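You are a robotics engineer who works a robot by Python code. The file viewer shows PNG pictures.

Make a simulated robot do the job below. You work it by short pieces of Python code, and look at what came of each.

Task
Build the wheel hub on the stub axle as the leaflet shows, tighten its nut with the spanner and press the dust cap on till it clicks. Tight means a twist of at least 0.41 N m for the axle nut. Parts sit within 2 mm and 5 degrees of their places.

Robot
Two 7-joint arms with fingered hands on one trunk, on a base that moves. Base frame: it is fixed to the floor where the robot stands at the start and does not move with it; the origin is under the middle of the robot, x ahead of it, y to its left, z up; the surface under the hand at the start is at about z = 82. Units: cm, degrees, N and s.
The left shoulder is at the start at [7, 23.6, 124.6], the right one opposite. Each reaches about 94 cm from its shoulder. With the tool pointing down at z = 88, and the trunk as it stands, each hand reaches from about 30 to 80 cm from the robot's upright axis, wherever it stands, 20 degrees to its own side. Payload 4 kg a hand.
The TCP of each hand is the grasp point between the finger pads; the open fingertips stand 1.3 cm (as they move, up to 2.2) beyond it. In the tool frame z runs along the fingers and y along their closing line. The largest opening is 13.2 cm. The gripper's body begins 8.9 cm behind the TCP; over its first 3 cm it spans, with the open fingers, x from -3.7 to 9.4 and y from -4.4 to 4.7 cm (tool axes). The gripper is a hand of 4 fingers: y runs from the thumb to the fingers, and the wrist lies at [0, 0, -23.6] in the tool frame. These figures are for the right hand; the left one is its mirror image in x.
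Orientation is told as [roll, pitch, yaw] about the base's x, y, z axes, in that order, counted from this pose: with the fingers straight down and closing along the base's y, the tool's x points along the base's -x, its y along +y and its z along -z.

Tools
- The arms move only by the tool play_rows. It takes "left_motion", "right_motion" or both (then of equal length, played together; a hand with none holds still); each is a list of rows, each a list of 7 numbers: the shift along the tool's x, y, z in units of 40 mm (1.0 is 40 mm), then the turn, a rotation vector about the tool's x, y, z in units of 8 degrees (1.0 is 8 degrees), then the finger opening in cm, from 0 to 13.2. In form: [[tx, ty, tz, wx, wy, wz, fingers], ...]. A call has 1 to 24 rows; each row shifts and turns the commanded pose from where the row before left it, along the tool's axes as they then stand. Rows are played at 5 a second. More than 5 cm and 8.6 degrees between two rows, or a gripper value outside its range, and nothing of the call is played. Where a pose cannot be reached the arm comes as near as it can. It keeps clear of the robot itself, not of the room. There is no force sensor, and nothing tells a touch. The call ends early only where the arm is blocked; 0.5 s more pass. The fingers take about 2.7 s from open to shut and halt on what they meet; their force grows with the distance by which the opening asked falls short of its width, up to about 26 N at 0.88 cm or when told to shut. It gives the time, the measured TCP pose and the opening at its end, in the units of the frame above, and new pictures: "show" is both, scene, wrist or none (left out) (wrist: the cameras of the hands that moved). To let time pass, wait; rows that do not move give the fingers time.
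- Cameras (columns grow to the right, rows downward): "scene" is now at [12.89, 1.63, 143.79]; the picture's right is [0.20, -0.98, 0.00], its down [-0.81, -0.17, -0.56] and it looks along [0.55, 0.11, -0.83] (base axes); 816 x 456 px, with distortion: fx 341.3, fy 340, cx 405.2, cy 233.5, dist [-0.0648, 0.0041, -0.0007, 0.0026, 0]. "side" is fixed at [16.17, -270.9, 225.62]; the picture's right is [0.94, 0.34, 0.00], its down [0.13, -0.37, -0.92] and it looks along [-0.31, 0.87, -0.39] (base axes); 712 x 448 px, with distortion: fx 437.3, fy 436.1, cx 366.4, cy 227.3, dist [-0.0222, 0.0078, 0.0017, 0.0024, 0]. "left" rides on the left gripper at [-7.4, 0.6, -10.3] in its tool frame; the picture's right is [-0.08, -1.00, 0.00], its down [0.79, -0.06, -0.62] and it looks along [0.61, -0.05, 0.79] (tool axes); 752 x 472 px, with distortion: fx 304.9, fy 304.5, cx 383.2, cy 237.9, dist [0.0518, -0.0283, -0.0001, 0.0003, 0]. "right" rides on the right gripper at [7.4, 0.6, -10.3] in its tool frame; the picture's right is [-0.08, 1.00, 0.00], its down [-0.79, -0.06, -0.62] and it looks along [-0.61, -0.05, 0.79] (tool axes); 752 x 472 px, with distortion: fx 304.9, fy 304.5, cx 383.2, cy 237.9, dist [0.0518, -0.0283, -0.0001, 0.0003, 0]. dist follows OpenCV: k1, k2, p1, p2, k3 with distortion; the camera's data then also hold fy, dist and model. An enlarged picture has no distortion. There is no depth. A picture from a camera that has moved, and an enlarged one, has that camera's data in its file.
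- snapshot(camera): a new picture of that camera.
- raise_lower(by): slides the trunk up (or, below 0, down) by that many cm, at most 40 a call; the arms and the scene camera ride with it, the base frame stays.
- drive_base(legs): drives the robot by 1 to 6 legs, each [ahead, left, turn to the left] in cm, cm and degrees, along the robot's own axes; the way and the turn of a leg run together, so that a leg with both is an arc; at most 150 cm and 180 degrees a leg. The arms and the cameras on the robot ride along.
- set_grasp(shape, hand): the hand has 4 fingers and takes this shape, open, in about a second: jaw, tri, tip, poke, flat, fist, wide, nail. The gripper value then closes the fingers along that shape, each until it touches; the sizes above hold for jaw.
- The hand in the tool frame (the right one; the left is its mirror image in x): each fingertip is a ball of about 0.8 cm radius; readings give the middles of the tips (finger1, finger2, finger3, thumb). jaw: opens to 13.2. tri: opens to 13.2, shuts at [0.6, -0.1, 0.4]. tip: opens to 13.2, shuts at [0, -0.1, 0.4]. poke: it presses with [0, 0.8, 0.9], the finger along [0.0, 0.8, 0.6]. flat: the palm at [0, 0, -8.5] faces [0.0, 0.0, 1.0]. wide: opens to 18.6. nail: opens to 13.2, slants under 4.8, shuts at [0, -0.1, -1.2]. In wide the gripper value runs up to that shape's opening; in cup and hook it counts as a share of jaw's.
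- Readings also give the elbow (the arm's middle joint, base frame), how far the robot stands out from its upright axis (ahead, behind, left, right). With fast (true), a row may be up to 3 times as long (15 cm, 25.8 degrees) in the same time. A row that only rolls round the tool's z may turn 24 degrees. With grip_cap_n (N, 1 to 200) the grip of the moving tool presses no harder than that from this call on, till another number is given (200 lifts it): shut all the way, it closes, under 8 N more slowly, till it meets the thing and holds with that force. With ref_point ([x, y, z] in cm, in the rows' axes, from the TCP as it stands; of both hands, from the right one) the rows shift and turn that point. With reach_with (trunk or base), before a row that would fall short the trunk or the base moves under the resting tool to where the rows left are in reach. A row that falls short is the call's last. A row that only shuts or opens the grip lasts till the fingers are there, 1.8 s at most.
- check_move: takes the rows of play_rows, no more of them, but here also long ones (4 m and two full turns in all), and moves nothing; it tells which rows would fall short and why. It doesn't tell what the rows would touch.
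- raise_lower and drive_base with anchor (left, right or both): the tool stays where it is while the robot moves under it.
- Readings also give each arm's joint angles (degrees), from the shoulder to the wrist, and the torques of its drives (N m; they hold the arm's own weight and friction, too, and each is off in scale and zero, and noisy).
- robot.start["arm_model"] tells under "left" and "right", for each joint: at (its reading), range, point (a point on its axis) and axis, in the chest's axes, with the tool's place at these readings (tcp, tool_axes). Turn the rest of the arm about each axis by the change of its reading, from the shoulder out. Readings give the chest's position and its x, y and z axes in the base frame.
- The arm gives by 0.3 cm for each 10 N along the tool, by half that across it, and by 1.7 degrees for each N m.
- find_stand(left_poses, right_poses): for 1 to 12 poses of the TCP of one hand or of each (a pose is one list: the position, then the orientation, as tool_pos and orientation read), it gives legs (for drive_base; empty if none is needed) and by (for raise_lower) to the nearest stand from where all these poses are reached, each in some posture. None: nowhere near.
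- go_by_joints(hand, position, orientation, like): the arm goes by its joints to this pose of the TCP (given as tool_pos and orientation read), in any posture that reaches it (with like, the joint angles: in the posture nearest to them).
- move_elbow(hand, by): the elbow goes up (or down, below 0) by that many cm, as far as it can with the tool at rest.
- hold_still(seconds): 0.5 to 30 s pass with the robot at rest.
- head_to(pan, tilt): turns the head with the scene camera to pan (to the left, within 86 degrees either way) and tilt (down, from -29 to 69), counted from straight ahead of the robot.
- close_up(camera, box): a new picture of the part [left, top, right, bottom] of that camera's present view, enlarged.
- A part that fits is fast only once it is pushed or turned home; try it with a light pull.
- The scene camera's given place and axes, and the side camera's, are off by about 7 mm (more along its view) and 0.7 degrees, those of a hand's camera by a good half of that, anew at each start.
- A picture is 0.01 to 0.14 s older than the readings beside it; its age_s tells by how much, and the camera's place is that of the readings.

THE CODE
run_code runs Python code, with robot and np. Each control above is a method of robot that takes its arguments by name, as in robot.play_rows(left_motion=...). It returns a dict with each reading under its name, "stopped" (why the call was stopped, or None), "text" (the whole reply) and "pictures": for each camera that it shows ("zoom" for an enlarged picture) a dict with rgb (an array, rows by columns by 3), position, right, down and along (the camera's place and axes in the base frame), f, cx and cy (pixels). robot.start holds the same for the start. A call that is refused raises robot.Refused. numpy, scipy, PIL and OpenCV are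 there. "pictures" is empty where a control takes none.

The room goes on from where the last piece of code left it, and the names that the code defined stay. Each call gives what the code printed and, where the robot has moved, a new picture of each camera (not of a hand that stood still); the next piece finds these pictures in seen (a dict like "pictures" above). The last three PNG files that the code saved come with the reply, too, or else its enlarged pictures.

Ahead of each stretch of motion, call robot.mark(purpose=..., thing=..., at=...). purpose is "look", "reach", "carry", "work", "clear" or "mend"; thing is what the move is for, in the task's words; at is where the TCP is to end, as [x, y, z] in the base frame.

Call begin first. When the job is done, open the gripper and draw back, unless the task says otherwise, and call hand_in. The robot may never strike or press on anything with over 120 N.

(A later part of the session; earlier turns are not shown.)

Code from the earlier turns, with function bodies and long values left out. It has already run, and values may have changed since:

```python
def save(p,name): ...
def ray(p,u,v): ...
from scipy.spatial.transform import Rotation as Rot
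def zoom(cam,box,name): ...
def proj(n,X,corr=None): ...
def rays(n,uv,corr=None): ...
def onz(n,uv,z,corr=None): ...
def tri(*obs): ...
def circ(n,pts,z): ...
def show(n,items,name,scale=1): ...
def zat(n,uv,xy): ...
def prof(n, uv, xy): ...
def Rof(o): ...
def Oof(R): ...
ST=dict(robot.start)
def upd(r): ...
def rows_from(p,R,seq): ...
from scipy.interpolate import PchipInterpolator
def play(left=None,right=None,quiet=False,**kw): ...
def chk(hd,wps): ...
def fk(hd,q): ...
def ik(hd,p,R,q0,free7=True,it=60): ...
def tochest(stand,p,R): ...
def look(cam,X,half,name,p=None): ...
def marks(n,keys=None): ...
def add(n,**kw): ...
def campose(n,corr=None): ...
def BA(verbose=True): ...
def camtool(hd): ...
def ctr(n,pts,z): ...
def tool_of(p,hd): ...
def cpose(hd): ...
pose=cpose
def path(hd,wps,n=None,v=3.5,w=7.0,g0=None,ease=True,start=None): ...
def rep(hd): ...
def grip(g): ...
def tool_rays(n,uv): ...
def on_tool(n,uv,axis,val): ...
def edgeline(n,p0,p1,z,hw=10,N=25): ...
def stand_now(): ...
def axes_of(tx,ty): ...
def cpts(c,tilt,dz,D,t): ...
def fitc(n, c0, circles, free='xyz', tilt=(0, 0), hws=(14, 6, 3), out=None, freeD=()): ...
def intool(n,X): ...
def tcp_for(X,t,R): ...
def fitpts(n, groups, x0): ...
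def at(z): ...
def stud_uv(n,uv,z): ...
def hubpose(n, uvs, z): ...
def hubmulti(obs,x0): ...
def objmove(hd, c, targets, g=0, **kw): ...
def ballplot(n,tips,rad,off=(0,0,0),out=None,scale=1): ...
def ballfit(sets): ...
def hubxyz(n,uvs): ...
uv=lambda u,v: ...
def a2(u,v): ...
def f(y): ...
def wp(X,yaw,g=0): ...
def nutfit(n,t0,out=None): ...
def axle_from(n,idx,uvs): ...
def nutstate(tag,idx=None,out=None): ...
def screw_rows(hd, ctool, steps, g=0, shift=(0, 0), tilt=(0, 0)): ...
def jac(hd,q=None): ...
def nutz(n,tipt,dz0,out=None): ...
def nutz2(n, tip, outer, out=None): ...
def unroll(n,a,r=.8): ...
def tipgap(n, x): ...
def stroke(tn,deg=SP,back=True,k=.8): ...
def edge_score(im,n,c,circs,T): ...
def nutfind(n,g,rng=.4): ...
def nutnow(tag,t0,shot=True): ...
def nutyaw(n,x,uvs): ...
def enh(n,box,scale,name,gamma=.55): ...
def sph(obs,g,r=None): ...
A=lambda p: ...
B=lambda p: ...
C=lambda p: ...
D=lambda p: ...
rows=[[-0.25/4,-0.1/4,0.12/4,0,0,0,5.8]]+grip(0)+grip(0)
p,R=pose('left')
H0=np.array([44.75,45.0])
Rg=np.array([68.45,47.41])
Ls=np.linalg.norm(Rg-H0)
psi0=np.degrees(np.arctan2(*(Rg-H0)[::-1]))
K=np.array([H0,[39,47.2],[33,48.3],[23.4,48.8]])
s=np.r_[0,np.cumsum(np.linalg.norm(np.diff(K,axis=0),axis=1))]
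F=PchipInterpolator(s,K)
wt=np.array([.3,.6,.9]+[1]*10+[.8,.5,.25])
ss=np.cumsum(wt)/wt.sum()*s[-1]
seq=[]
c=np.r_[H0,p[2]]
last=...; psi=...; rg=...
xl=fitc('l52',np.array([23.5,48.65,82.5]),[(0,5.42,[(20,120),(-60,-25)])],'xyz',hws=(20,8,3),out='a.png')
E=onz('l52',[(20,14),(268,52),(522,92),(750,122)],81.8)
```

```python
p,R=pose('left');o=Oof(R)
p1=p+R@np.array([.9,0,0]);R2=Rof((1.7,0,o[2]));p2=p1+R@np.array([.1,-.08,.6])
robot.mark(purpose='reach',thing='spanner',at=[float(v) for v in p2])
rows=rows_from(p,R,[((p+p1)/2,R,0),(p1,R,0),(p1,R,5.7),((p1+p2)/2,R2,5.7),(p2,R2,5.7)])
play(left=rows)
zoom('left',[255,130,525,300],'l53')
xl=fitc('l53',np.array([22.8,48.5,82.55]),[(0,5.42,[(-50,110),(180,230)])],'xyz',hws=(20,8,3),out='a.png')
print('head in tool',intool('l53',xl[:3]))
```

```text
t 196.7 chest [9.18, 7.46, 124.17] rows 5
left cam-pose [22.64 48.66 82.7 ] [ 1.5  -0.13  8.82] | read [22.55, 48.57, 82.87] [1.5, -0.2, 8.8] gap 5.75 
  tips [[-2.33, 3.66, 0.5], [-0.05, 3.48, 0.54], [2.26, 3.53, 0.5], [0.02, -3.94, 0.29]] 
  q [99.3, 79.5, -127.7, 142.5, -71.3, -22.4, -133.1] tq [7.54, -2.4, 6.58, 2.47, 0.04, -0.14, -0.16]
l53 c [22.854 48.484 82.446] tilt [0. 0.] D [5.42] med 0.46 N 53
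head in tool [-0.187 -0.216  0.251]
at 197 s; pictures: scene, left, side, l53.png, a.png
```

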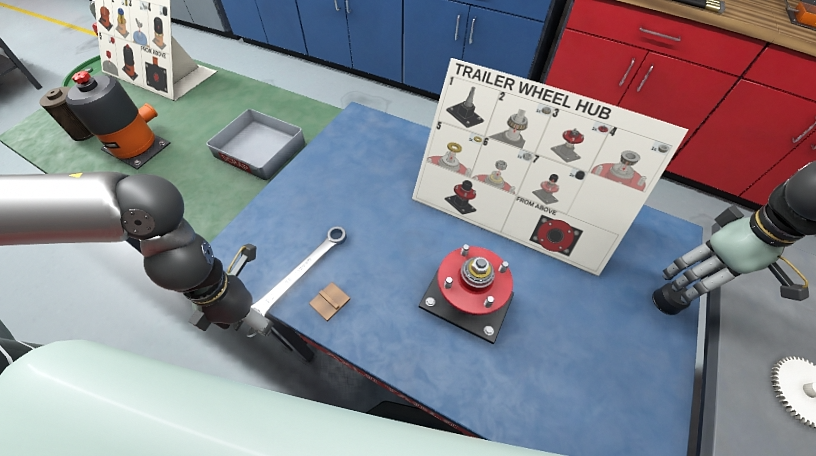

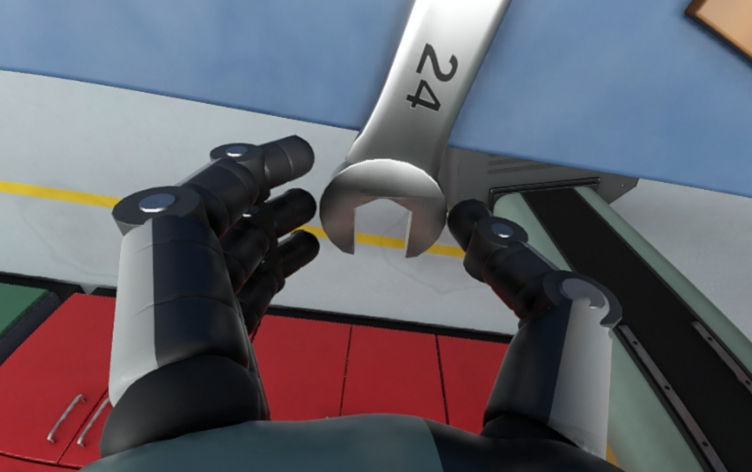

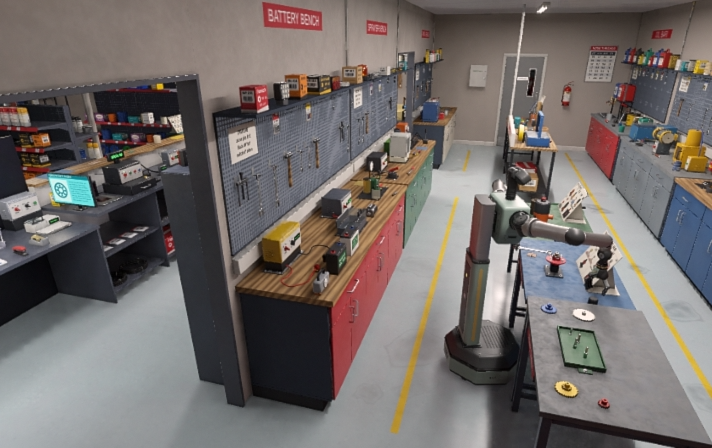

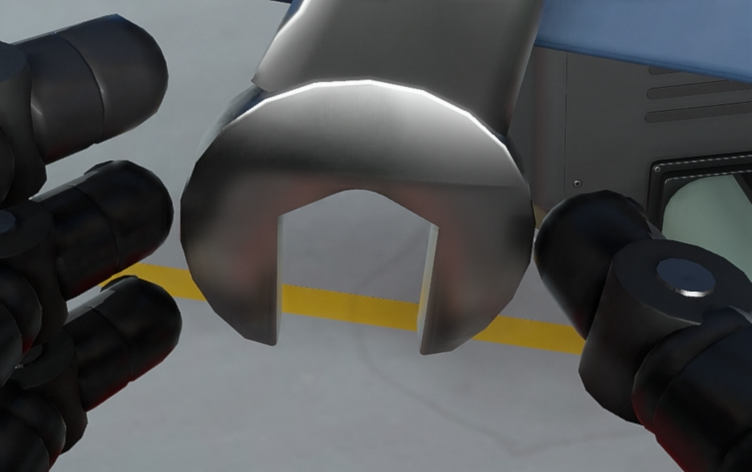

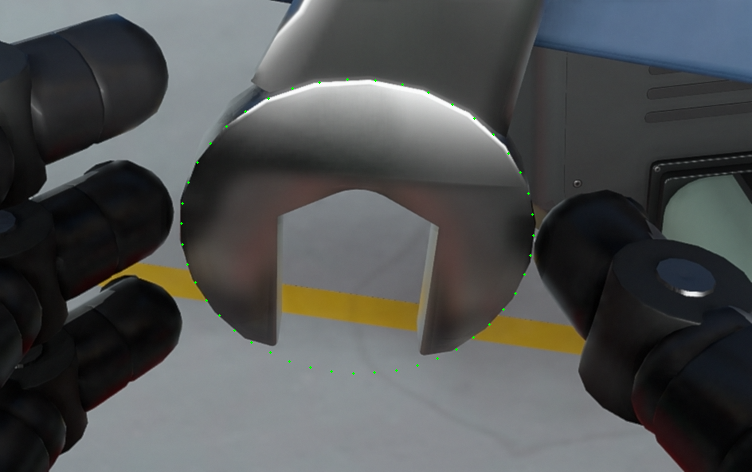

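```python
p,R=pose('left')
p1=p+np.array([0,0,-.07])
play(left=rows_from(p,R,[(p1,R,5.5)])+grip(0)+grip(0),grip_cap_n=14,quiet=True)
print(ST['left_finger_gap'],ST['left_fingertips'])
p,R=pose('left')
psi=np.radians(-4.3);PIV=np.array([22.85+25.7*np.cos(psi),48.5+25.7*np.sin(psi),82.0]);ay=np.array([-np.sin(psi),np.cos(psi),0])
seq=[]
for a in (0.7,2,3.6,5,5.7):
    Q=Rot.from_rotvec(np.radians(a)*ay).as_matrix();seq.append((PIV+Q@(p-PIV),Q@R,0))
robot.mark(purpose='mend',thing='spanner',at=[float(v) for v in seq[-1][0]])
play(left=rows_from(p,R,seq))
zoom('left',[255,130,525,300],'l54')
xl=fitc('l54',np.array([22.95,48.5,85.0]),[(0,5.42,[(20,120),(-60,-25)])],'xyz',tilt=(0,5),hws=(20,8,3),out='a.png')
print('head in tool',intool('l54',xl[:3]))
look('scene',[46.5,46.7,83],3.5,'sb3')
```

```text
4.65 [[-2.26, 2.47, 0.4], [0.05, 3.4, 0.5], [2.29, 2.49, 0.6], [-0.06, -3.75, 0.42]]
t 199.4 chest [9.19, 7.48, 124.17] rows 5
left cam-pose [22.82 48.85 85.17] [3.15 5.42 8.84] | read [22.54, 48.58, 85.25] [3.0, 5.4, 8.7] gap 4.34 
  tips [[-2.32, 2.22, 0.45], [0.07, 3.23, 0.48], [2.34, 2.22, 0.49], [0.0, -3.53, 0.27]] 
  q [102.5, 73.7, -124.6, 142.6, -78.8, -13.1, -125.3] tq [8.78, -2.53, 7.11, 1.69, -0.28, 0.04, -0.03]
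l54 c [23.    48.606 84.909] tilt [0. 5.] D [5.42] med 0.34 N 31
head in tool [-0.166 -0.287  0.231]
at 199 s; pictures: scene, left, side, l54.png, a.png, sb3.png
```

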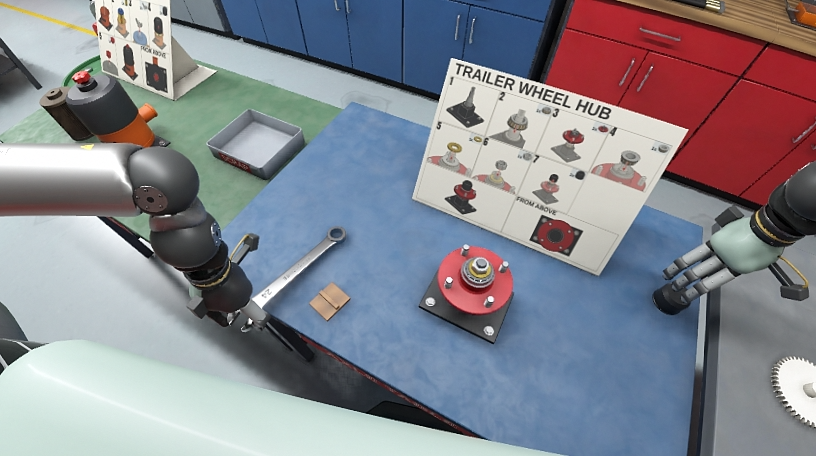

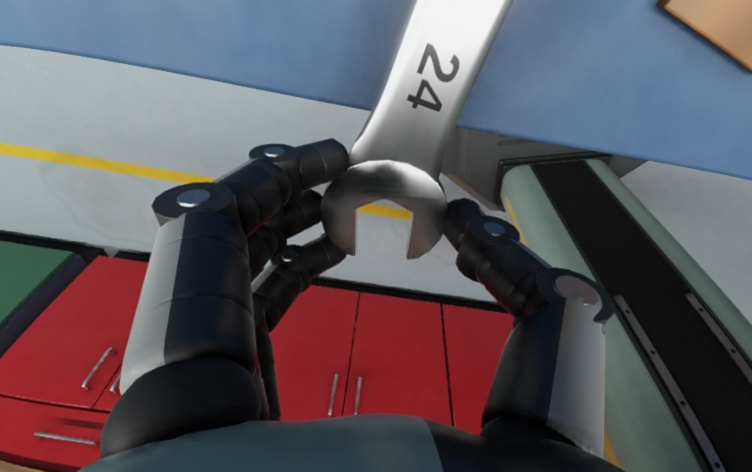

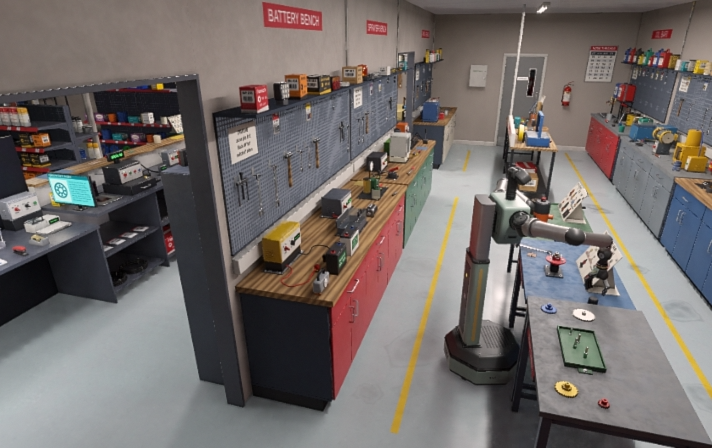

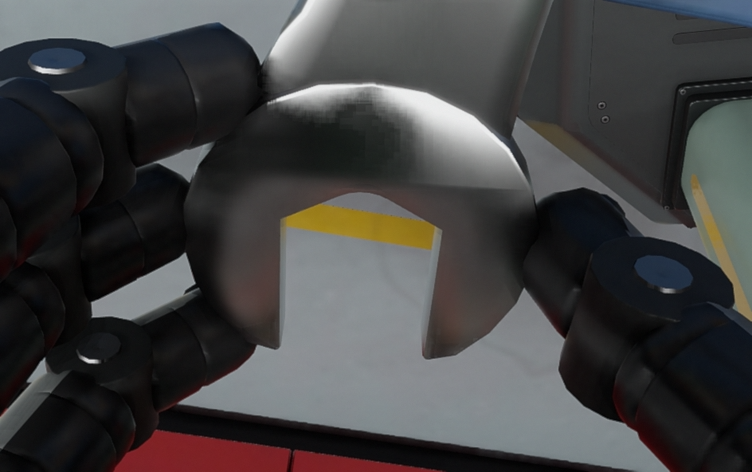

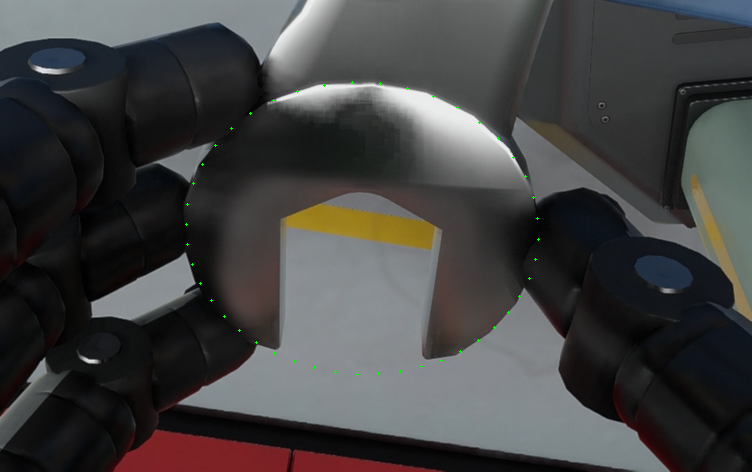

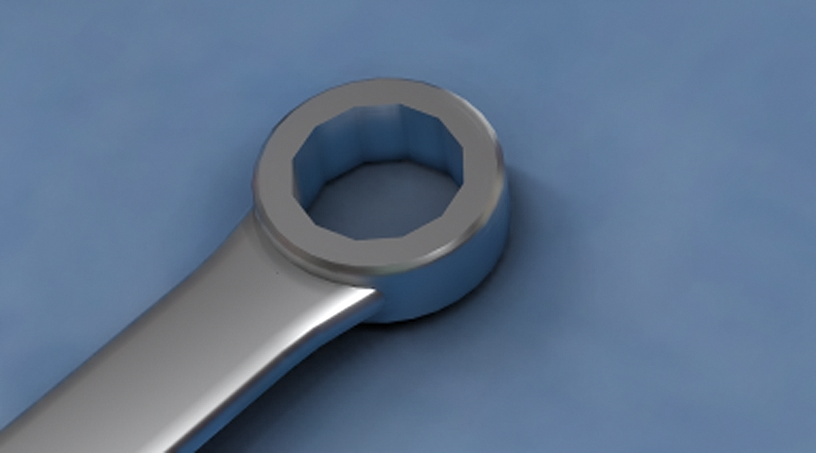

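```python
p,R=pose('left')
print(onz('sb3',(379,171),83.4))
H0=np.array([22.95,48.52]);Rg=np.array([46.7,46.95]);Ls=np.linalg.norm(Rg-H0);psi0=np.arctan2(*(Rg-H0)[::-1])
Ht=np.array([33.63,38.58]);c=np.r_[H0,84.93]
wt=np.array([.3,.7]+[1]*6+[.8,.5,.25,0.03,0.0]);ss=np.cumsum(wt)/wt.sum();dz=[.15,.35,.5,.5,.5,.5,.5,.5,.45,.3,0,-.4,-.65]
seq=[];last=0;rg=Rg.copy()
for v,z in zip(ss,dz):
    for u in np.linspace(last,v,30):
        h=H0+(Ht-H0)*u;rg=h+(rg-h)/np.linalg.norm(rg-h)*Ls
    last=v;psi=np.arctan2(*(rg-h)[::-1]);Q=Rot.from_rotvec(z/25.7*np.array([-np.sin(psi),np.cos(psi),0])).as_matrix()@Rot.from_euler('z',psi-psi0).as_matrix()
    seq.append((np.r_[h,c[2]+z]+Q@(p-c),Q@R,0))
print(rg,np.degrees(psi),seq[-1][0])
robot.mark(purpose='mend',thing='spanner',at=[float(v) for v in seq[-1][0]])
play(left=rows_from(p,R,seq))
zoom('left',[255,130,525,300],'l55')
look('scene',[34,38.6,83.5],5,'s55')
```

```text
[46.62951049 46.51338777 83.4       ]
[55.43172292 48.13051191] 23.656411505435372 [33.35265094 38.81361578 84.51605143]
t 202.2 chest [9.38, 7.49, 124.74] rows 13
left cam-pose [33.26 38.59 84.53] [ 2.84  4.25 36.08] | read [33.13, 38.49, 84.54] [2.8, 4.2, 35.8] gap 4.34 
  tips [[-2.32, 2.22, 0.45], [0.07, 3.23, 0.48], [2.34, 2.22, 0.49], [0.0, -3.53, 0.27]] 
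  q [95.5, 44.5, -116.8, 133.0, -72.2, -8.0, -79.3] tq [14.69, -0.35, 7.37, 2.08, 0.01, 0.14, -0.02]
at 202 s; pictures: scene, left, side, l55.png, s55.png
```

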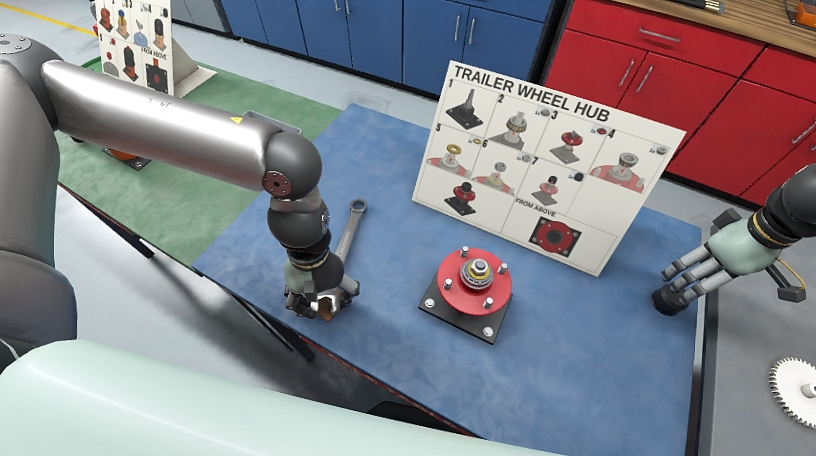

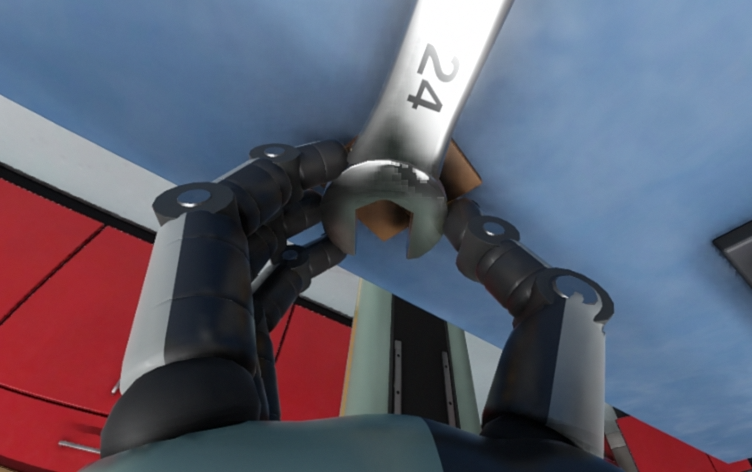

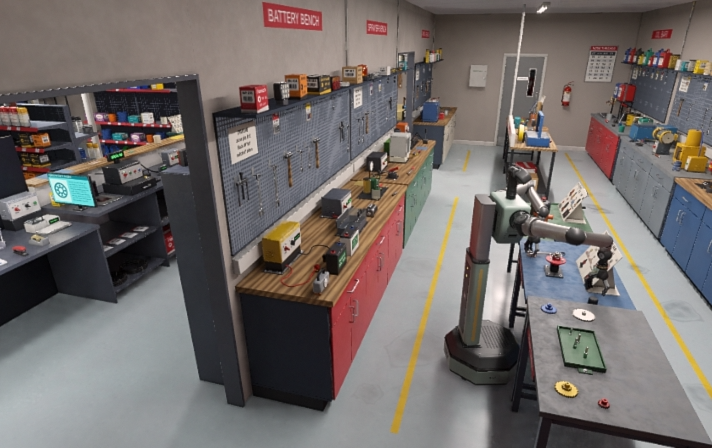

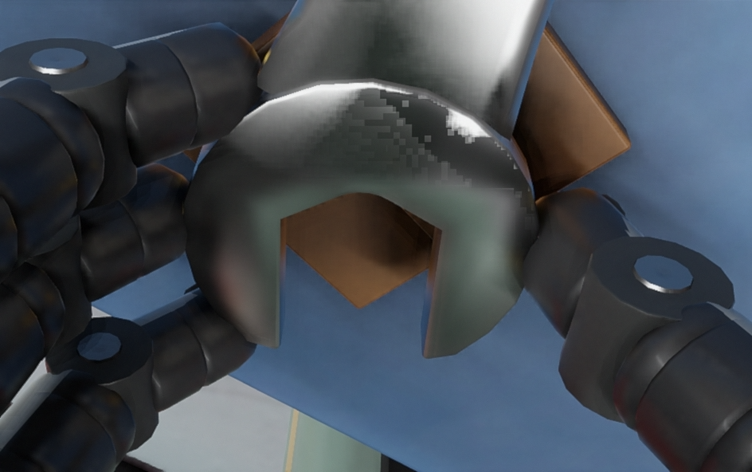

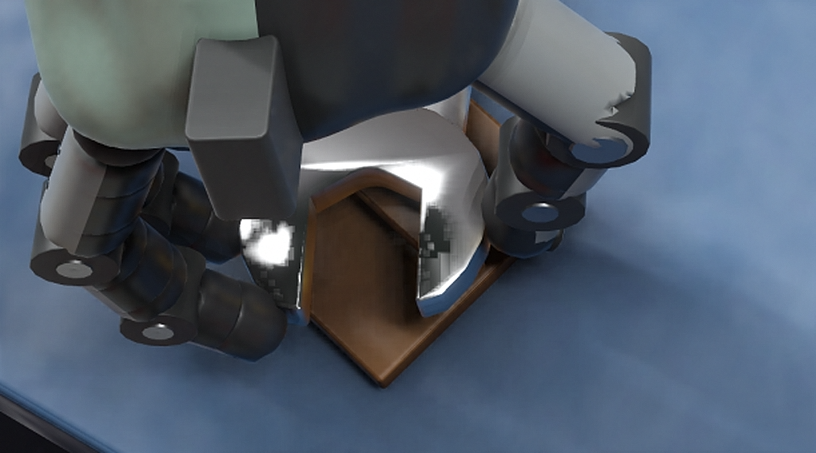

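```python
p,R=pose('left');o=Oof(R)
psi=np.radians(23);ay=np.array([-np.sin(psi),np.cos(psi),0])
Q=Rot.from_rotvec(-0.36/25.7*ay).as_matrix();p1=p+np.array([0.05,.22,-.36])
robot.mark(purpose='mend',thing='spanner',at=[float(v) for v in p1])
play(left=rows_from(p,R,[(p+np.array([.05,.22,-.12]),R,0),(p1,Q@R,0),(p1,Q@R,6.2)]),quiet=True)
print(ST['left_finger_gap'],ST['left_fingertips'],ST['left_joint torques'])
zoom('left',[255,130,525,300],'l56')
look('scene',[34,38.6,83.5],5,'s56')
look('scene',[55.3,48,83],3.5,'sb4')
```

```text
6.29 [[-2.25, 3.86, 0.46], [0.02, 3.97, 0.5], [2.4, 3.91, 0.65], [-0.02, -4.14, 0.42]] [14.51, -0.27, 7.43, 1.36, -0.1, 0.04, -0.07]
at 204 s; pictures: scene, left, side, l56.png, s56.png, sb4.png
```

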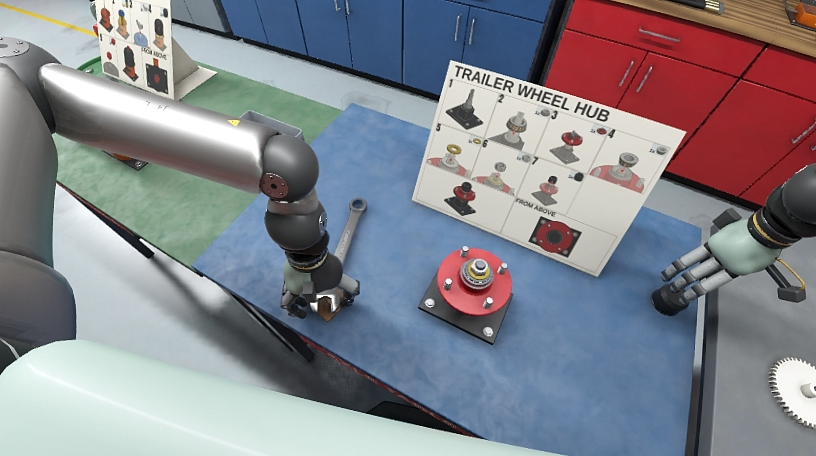

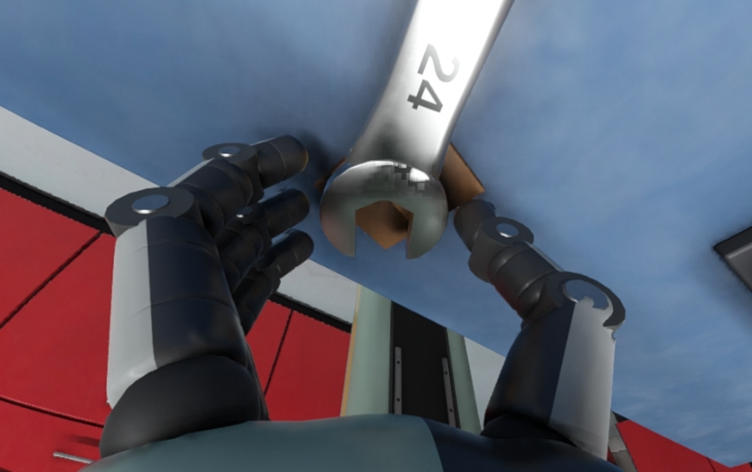

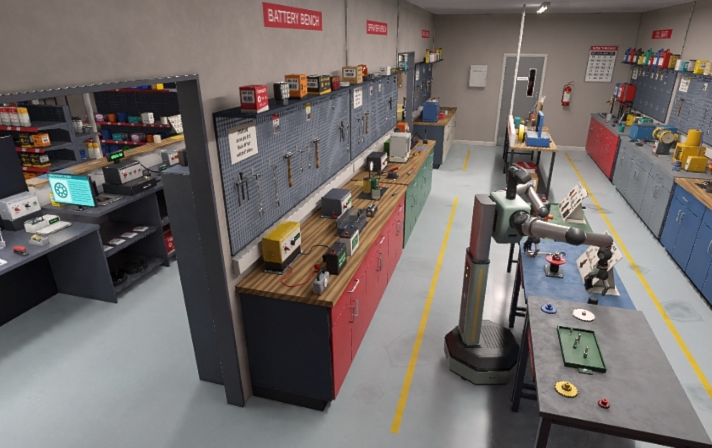

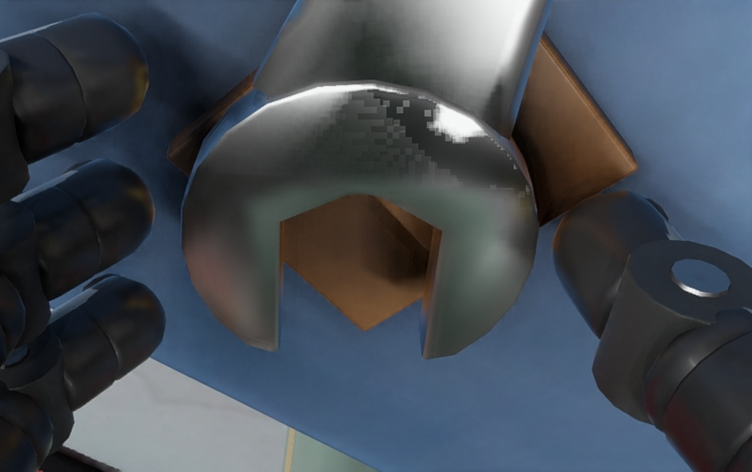

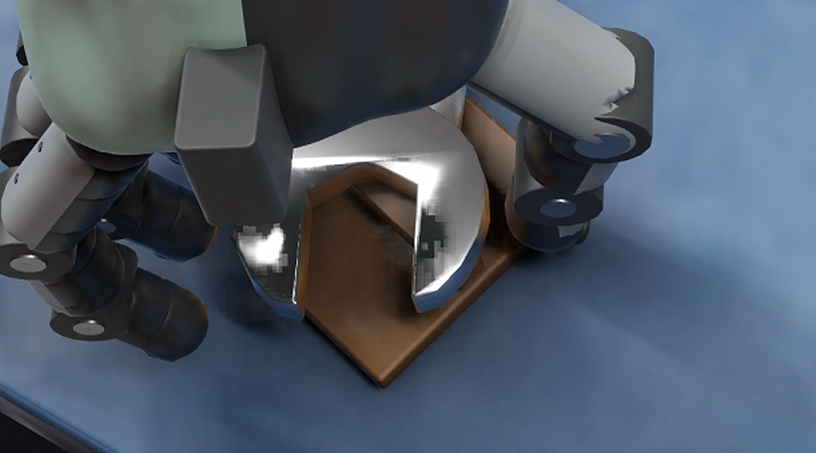

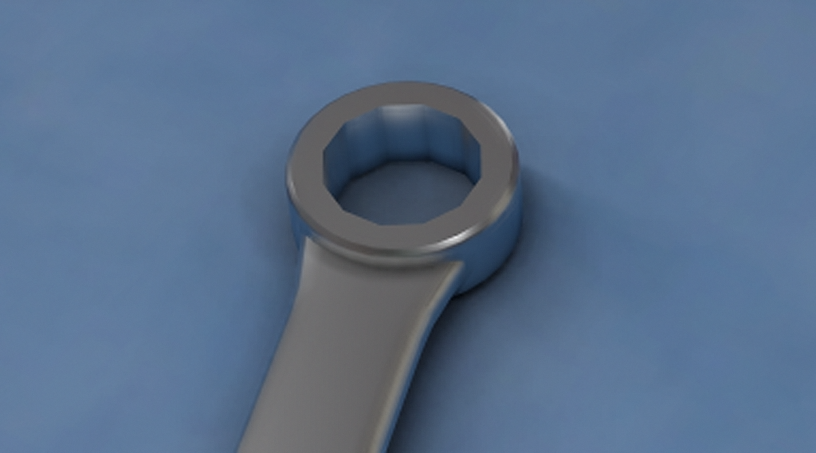

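```python
xl=fitc('l56',np.array([33.6,38.6,83.95]),[(0,5.42,[(-50,110),(180,230)])],'xyz',tilt=(-1,3),hws=(20,8,3),out='a.png')
Hc=xl[:3].copy();Rc=onz('sb4',(402,165),83.35);print(Rc)
psi=np.arctan2(Rc[1]-Hc[1],Rc[0]-Hc[0]);u=np.array([np.cos(psi),np.sin(psi),0]);print(np.degrees(psi),np.linalg.norm((Rc-Hc)[:2]))
M=Hc+11.35*u;M[2]=83.12
Rm=Rof((1.8,2.5,np.degrees(psi)-2));q=tcp_for(M,(-0.165,-0.24,0.62),Rm)+[0,0,.45];print(M,q)
p,R=pose('left');o=Oof(R)
robot.mark(purpose='reach',thing='spanner',at=[float(v) for v in q])
rows=path('left',[(p+[.3,.15,1.4],o,6.2),(p+4.5*u+[0,0,1.6],(2,3,30),5.8),(q-1.5*u+[0,0,.8],Oof(Rm)+[0,0,1],4.0),(q,Oof(Rm),3.8)],start=(p,R),v=2.2)
play(left=rows)
zoom('left',[260,110,510,270],'l57')
look('scene',M,4.5,'s57')
```

```text
l56 c [33.731 38.75  84.039] tilt [-1.  3.] D [5.42] med 0.53 N 53
[55.67011687 47.5865406  83.35      ]
21.939099265953587 23.652330603135475
[44.25870251 42.99013324 83.12      ] [44.054297   43.15044323 84.20383286]
t 206.2 chest [9.47, 7.46, 124.83] rows 8
left cam-pose [43.91 43.08 84.31] [ 2.24  2.81 20.29] | read [43.71, 43.04, 84.35] [2.3, 2.7, 20.2] gap 3.97 
  tips [[-2.36, 2.78, 0.5], [0.0, 2.86, 0.49], [2.29, 2.71, 0.51], [-0.03, -2.64, 0.31]] 
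  q [96.8, 39.4, -116.5, 112.3, -70.4, -1.7, -109.6] tq [17.73, -0.33, 8.66, 0.62, 0.02, -0.06, -0.08]
at 206 s; pictures: scene, left, side, a.png, l57.png, s57.png
```

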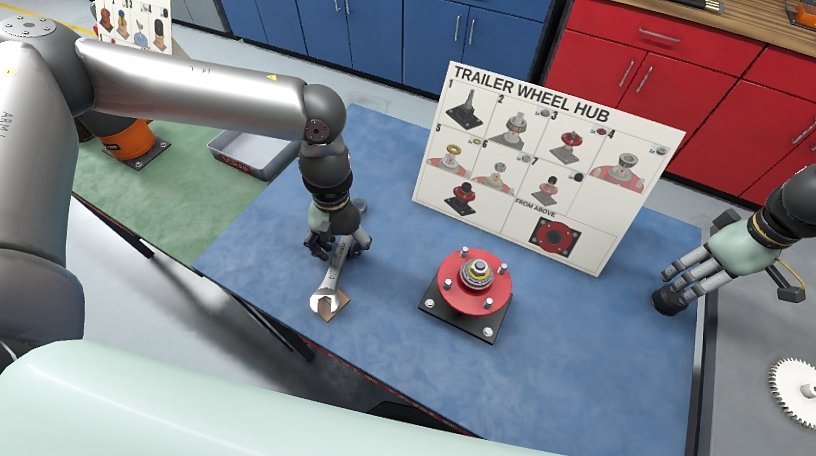

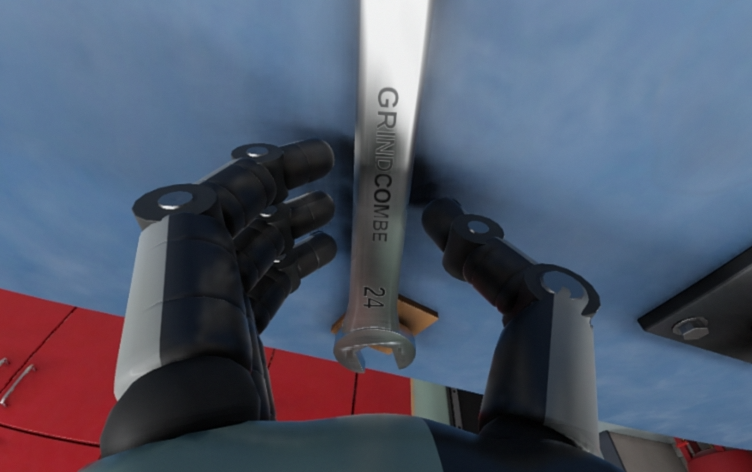

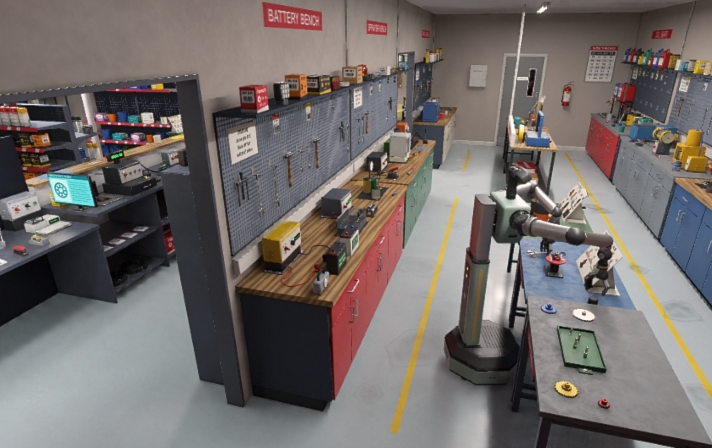

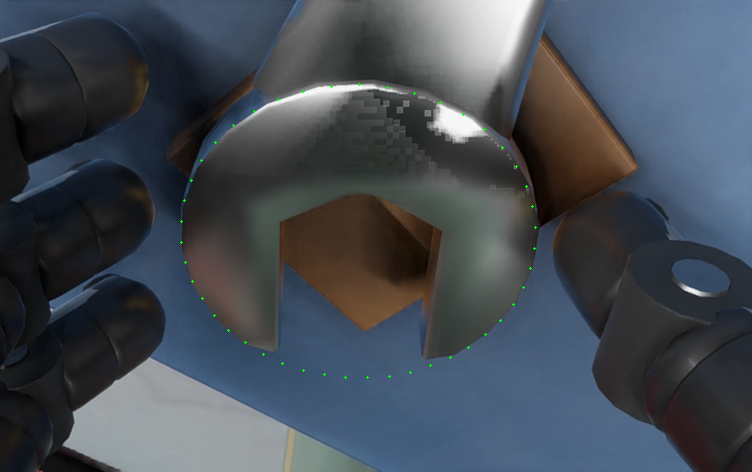

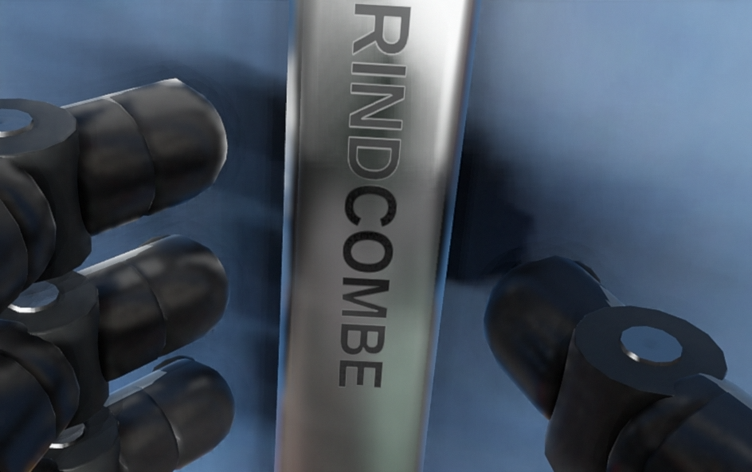

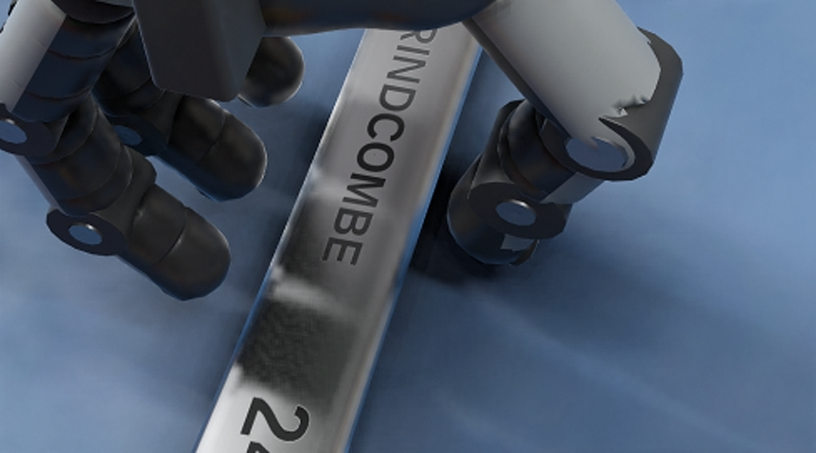

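```python
enh('l57',(120,40,640,472),2,'a.png');enh('s57',(130,0,580,330),2.5,'b.png')
```

```text
at 206 s; pictures: a.png, b.png
```

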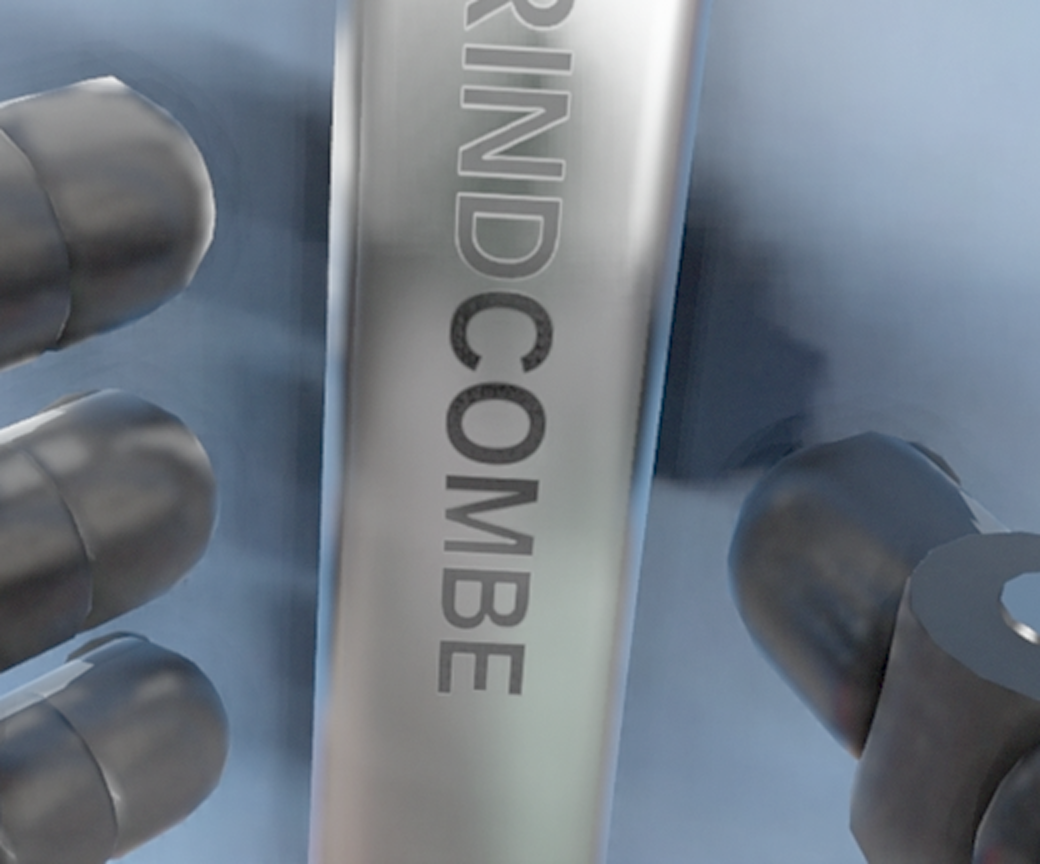

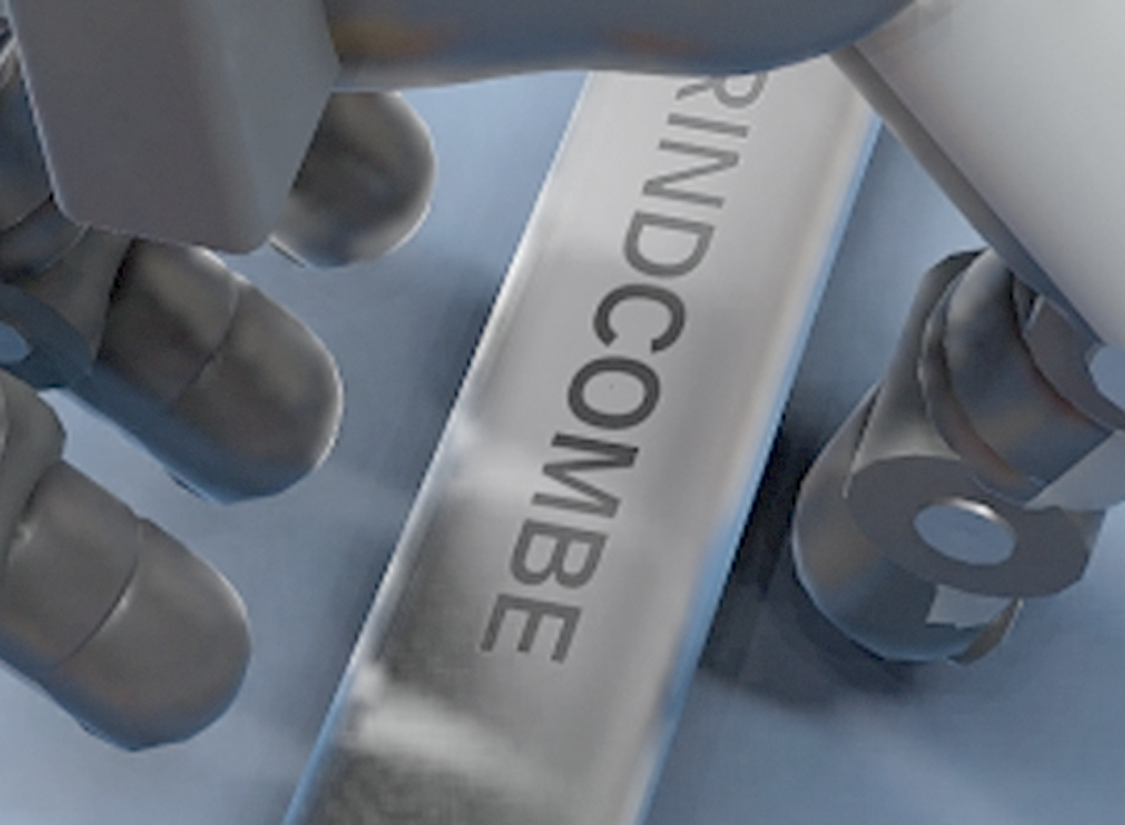

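```python
LP=[]
for a,b in [((439,640),(499,593)),((525,643),(582,607)),((521,696),(566,663)),((437,693),(480,650)),((446,475),(555,432)),((539,479),(640,447)),((442,551),(532,503)),((532,555),(616,518)),((465,45),(673,110)),((573,48),(749,123)),((456,192),(636,207)),((564,197),(716,221))]:
    X=tri(('l57',*A(a)),('s57',*B(b)));print(X,intool('l57',X[0]));LP.append(X[0])
F={'A':([(160,105),(195,150),(214,205),(205,250),(180,290)],[(420,118),(436,165),(428,210),(395,250),(340,266)],(45.3,46.5,83.6)),
'B':([(175,415),(205,455),(217,500),(208,545),(183,580)],[(315,335),(340,380),(340,425),(315,470),(270,496)],(43.1,45.7,83.6)),
'C':([(190,660),(217,695),(229,738),(220,778),(195,812)],[(225,575),(247,620),(246,670),(220,715),(175,742)],(41,44.8,83.6)),
'T':([(870,433),(812,445),(765,478),(737,520),(728,560),(738,610)],[(800,490),(792,535),(802,585),(835,630),(890,659)],(45,40.5,83.6))}
for k,(a,b,g) in F.items():
    s_=sph([('l57',A(a)),('s57',B(b))],g,.78 if k!='T' else .97);print(k,s_,intool('l57',s_[0][:3]))
```

```text
(array([42.83, 42.94, 83.6 ]), [0.06, 0.06]) [1.025 0.218 0.771]
(array([43.09, 42.32, 83.58]), [0.06, 0.06]) [ 0.995 -0.454  0.763]
(array([42.61, 42.11, 83.61]), [0.05, 0.05]) [ 1.519 -0.484  0.757]
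(array([42.34, 42.73, 83.62]), [0.05, 0.05]) [1.558 0.191 0.776]
(array([44.25, 43.51, 83.53]), [0.06, 0.06]) [-0.506  0.261  0.767]
(array([44.51, 42.87, 83.51]), [0.06, 0.06]) [-0.529 -0.43   0.759]
(array([43.62, 43.25, 83.56]), [0.05, 0.05]) [0.176 0.235 0.77 ]
(array([43.88, 42.62, 83.54]), [0.05, 0.05]) [ 0.15  -0.446  0.762]
(array([47.22, 44.67, 83.4 ]), [0.06, 0.06]) [-3.696  0.32   0.743]
(array([47.47, 44.06, 83.39]), [0.08, 0.08]) [-3.72  -0.339  0.726]
(array([46.3 , 44.33, 83.44]), [0.06, 0.06]) [-2.715  0.32   0.751]
(array([46.56, 43.69, 83.43]), [0.08, 0.08]) [-2.737 -0.37   0.733]
A (array([45.23, 46.48, 83.59,  0.8 ]), np.float64(0.074)) [-2.45   2.711  0.708]
B (array([43.06, 45.68, 83.71,  0.8 ]), np.float64(0.059)) [-0.134  2.713  0.701]
C (array([40.92, 44.83, 83.84,  0.8 ]), np.float64(0.065)) [2.172 2.659 0.682]
T (array([44.95, 40.43, 83.69,  0.8 ]), np.float64(0.091)) [-0.087 -2.863  0.505]
at 206 s; pictures: none, as the robot has not moved
```

```python
p,R=pose('left');o=Oof(R)
R2=Rof((o[0]+1.6,o[1]+.2,o[2]));p2=p+R@np.array([-.1,-.12,.48])
robot.mark(purpose='reach',thing='spanner',at=[float(v) for v in p2])
play(left=rows_from(p,R,[(p2,R2,3.1)])+grip(0)+grip(0)*2,grip_cap_n=20)
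zoom('left',[260,110,510,270],'l58')
look('scene',M,4.5,'s58')
```

```text
t 207.9 chest [9.47, 7.46, 124.83] rows 4
left cam-pose [44.11 42.95 83.77] [ 3.68  2.8  19.92] | read [43.91, 42.98, 83.82] [3.8, 2.7, 19.9] gap 2.19 
  tips [[-2.26, 1.85, 0.55], [-0.08, 1.83, 0.55], [2.27, 1.73, 0.5], [0.03, -1.89, 0.29]] 
  q [96.4, 37.7, -116.9, 111.5, -71.0, -2.4, -108.9] tq [18.27, -0.96, 9.09, 0.35, -0.14, -0.03, -0.08]
at 208 s; pictures: scene, left, side, l58.png, s58.png
```

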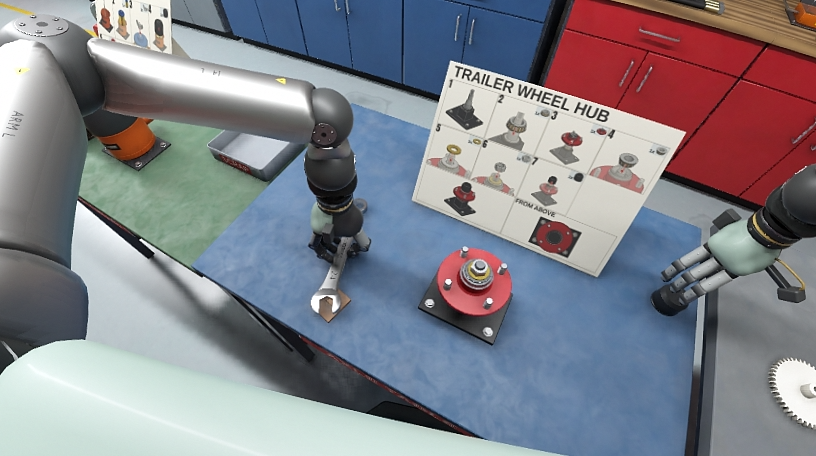

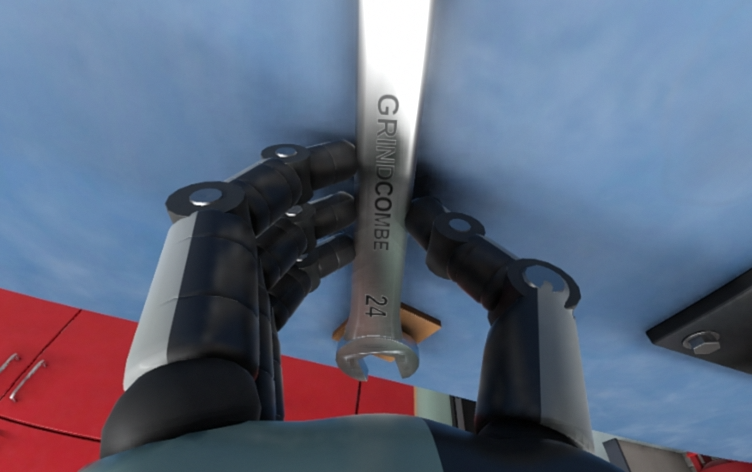

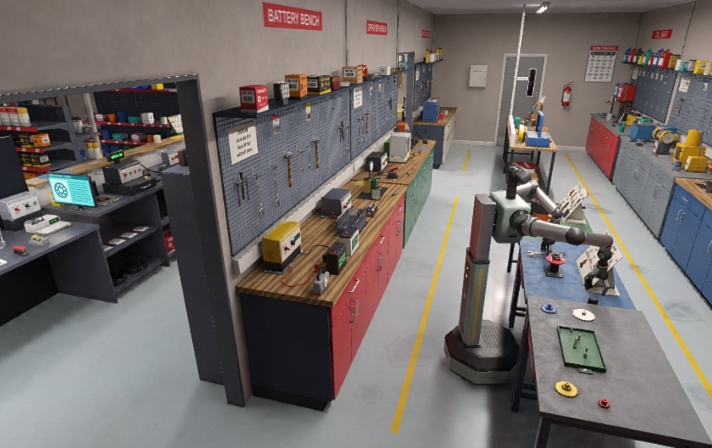

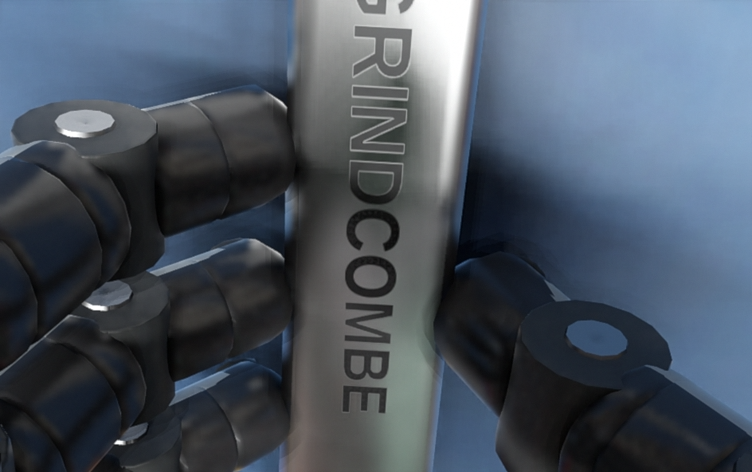

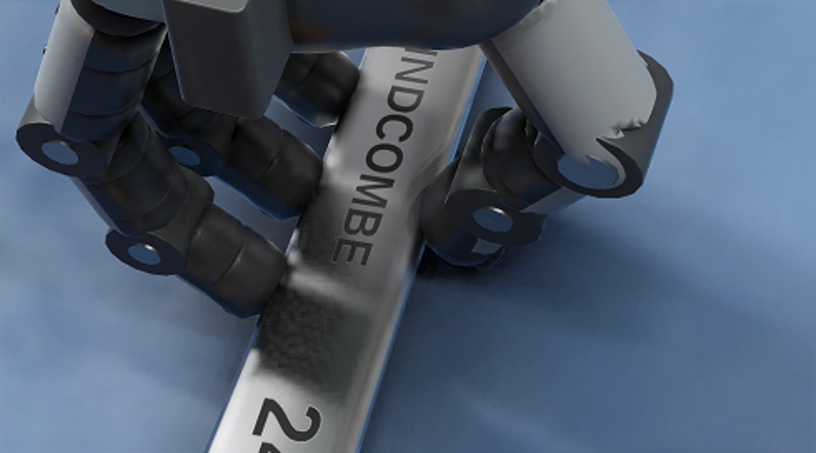

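```python
p,R=pose('left')
robot.mark(purpose='carry',thing='spanner',at=[float(p[0]),float(p[1]),float(p[2]+1.8)])
play(left=rows_from(p,R,[(p+[0,0,z],R,0) for z in (.25,.75,1.4,1.8)]))
zoom('left',[260,110,510,270],'l59')
zoom('left',[300,310,460,410],'l59h')
look('scene',[44,43,85],13,'s59')
```

```text
t 209.1 chest [9.48, 7.47, 124.83] rows 4
left cam-pose [44.02 43.07 85.6 ] [ 3.61  2.72 19.97] | read [43.93, 43.03, 85.49] [3.6, 2.7, 19.9] gap 2.19 
  tips [[-2.26, 1.85, 0.55], [-0.08, 1.83, 0.55], [2.27, 1.73, 0.5], [0.03, -1.89, 0.29]] 
  q [98.2, 38.4, -115.8, 112.8, -72.7, -0.7, -108.4] tq [18.71, -1.52, 9.4, -0.19, -0.31, 0.12, -0.1]
at 209 s; pictures: scene, left, side, l59.png, l59h.png, s59.png
```

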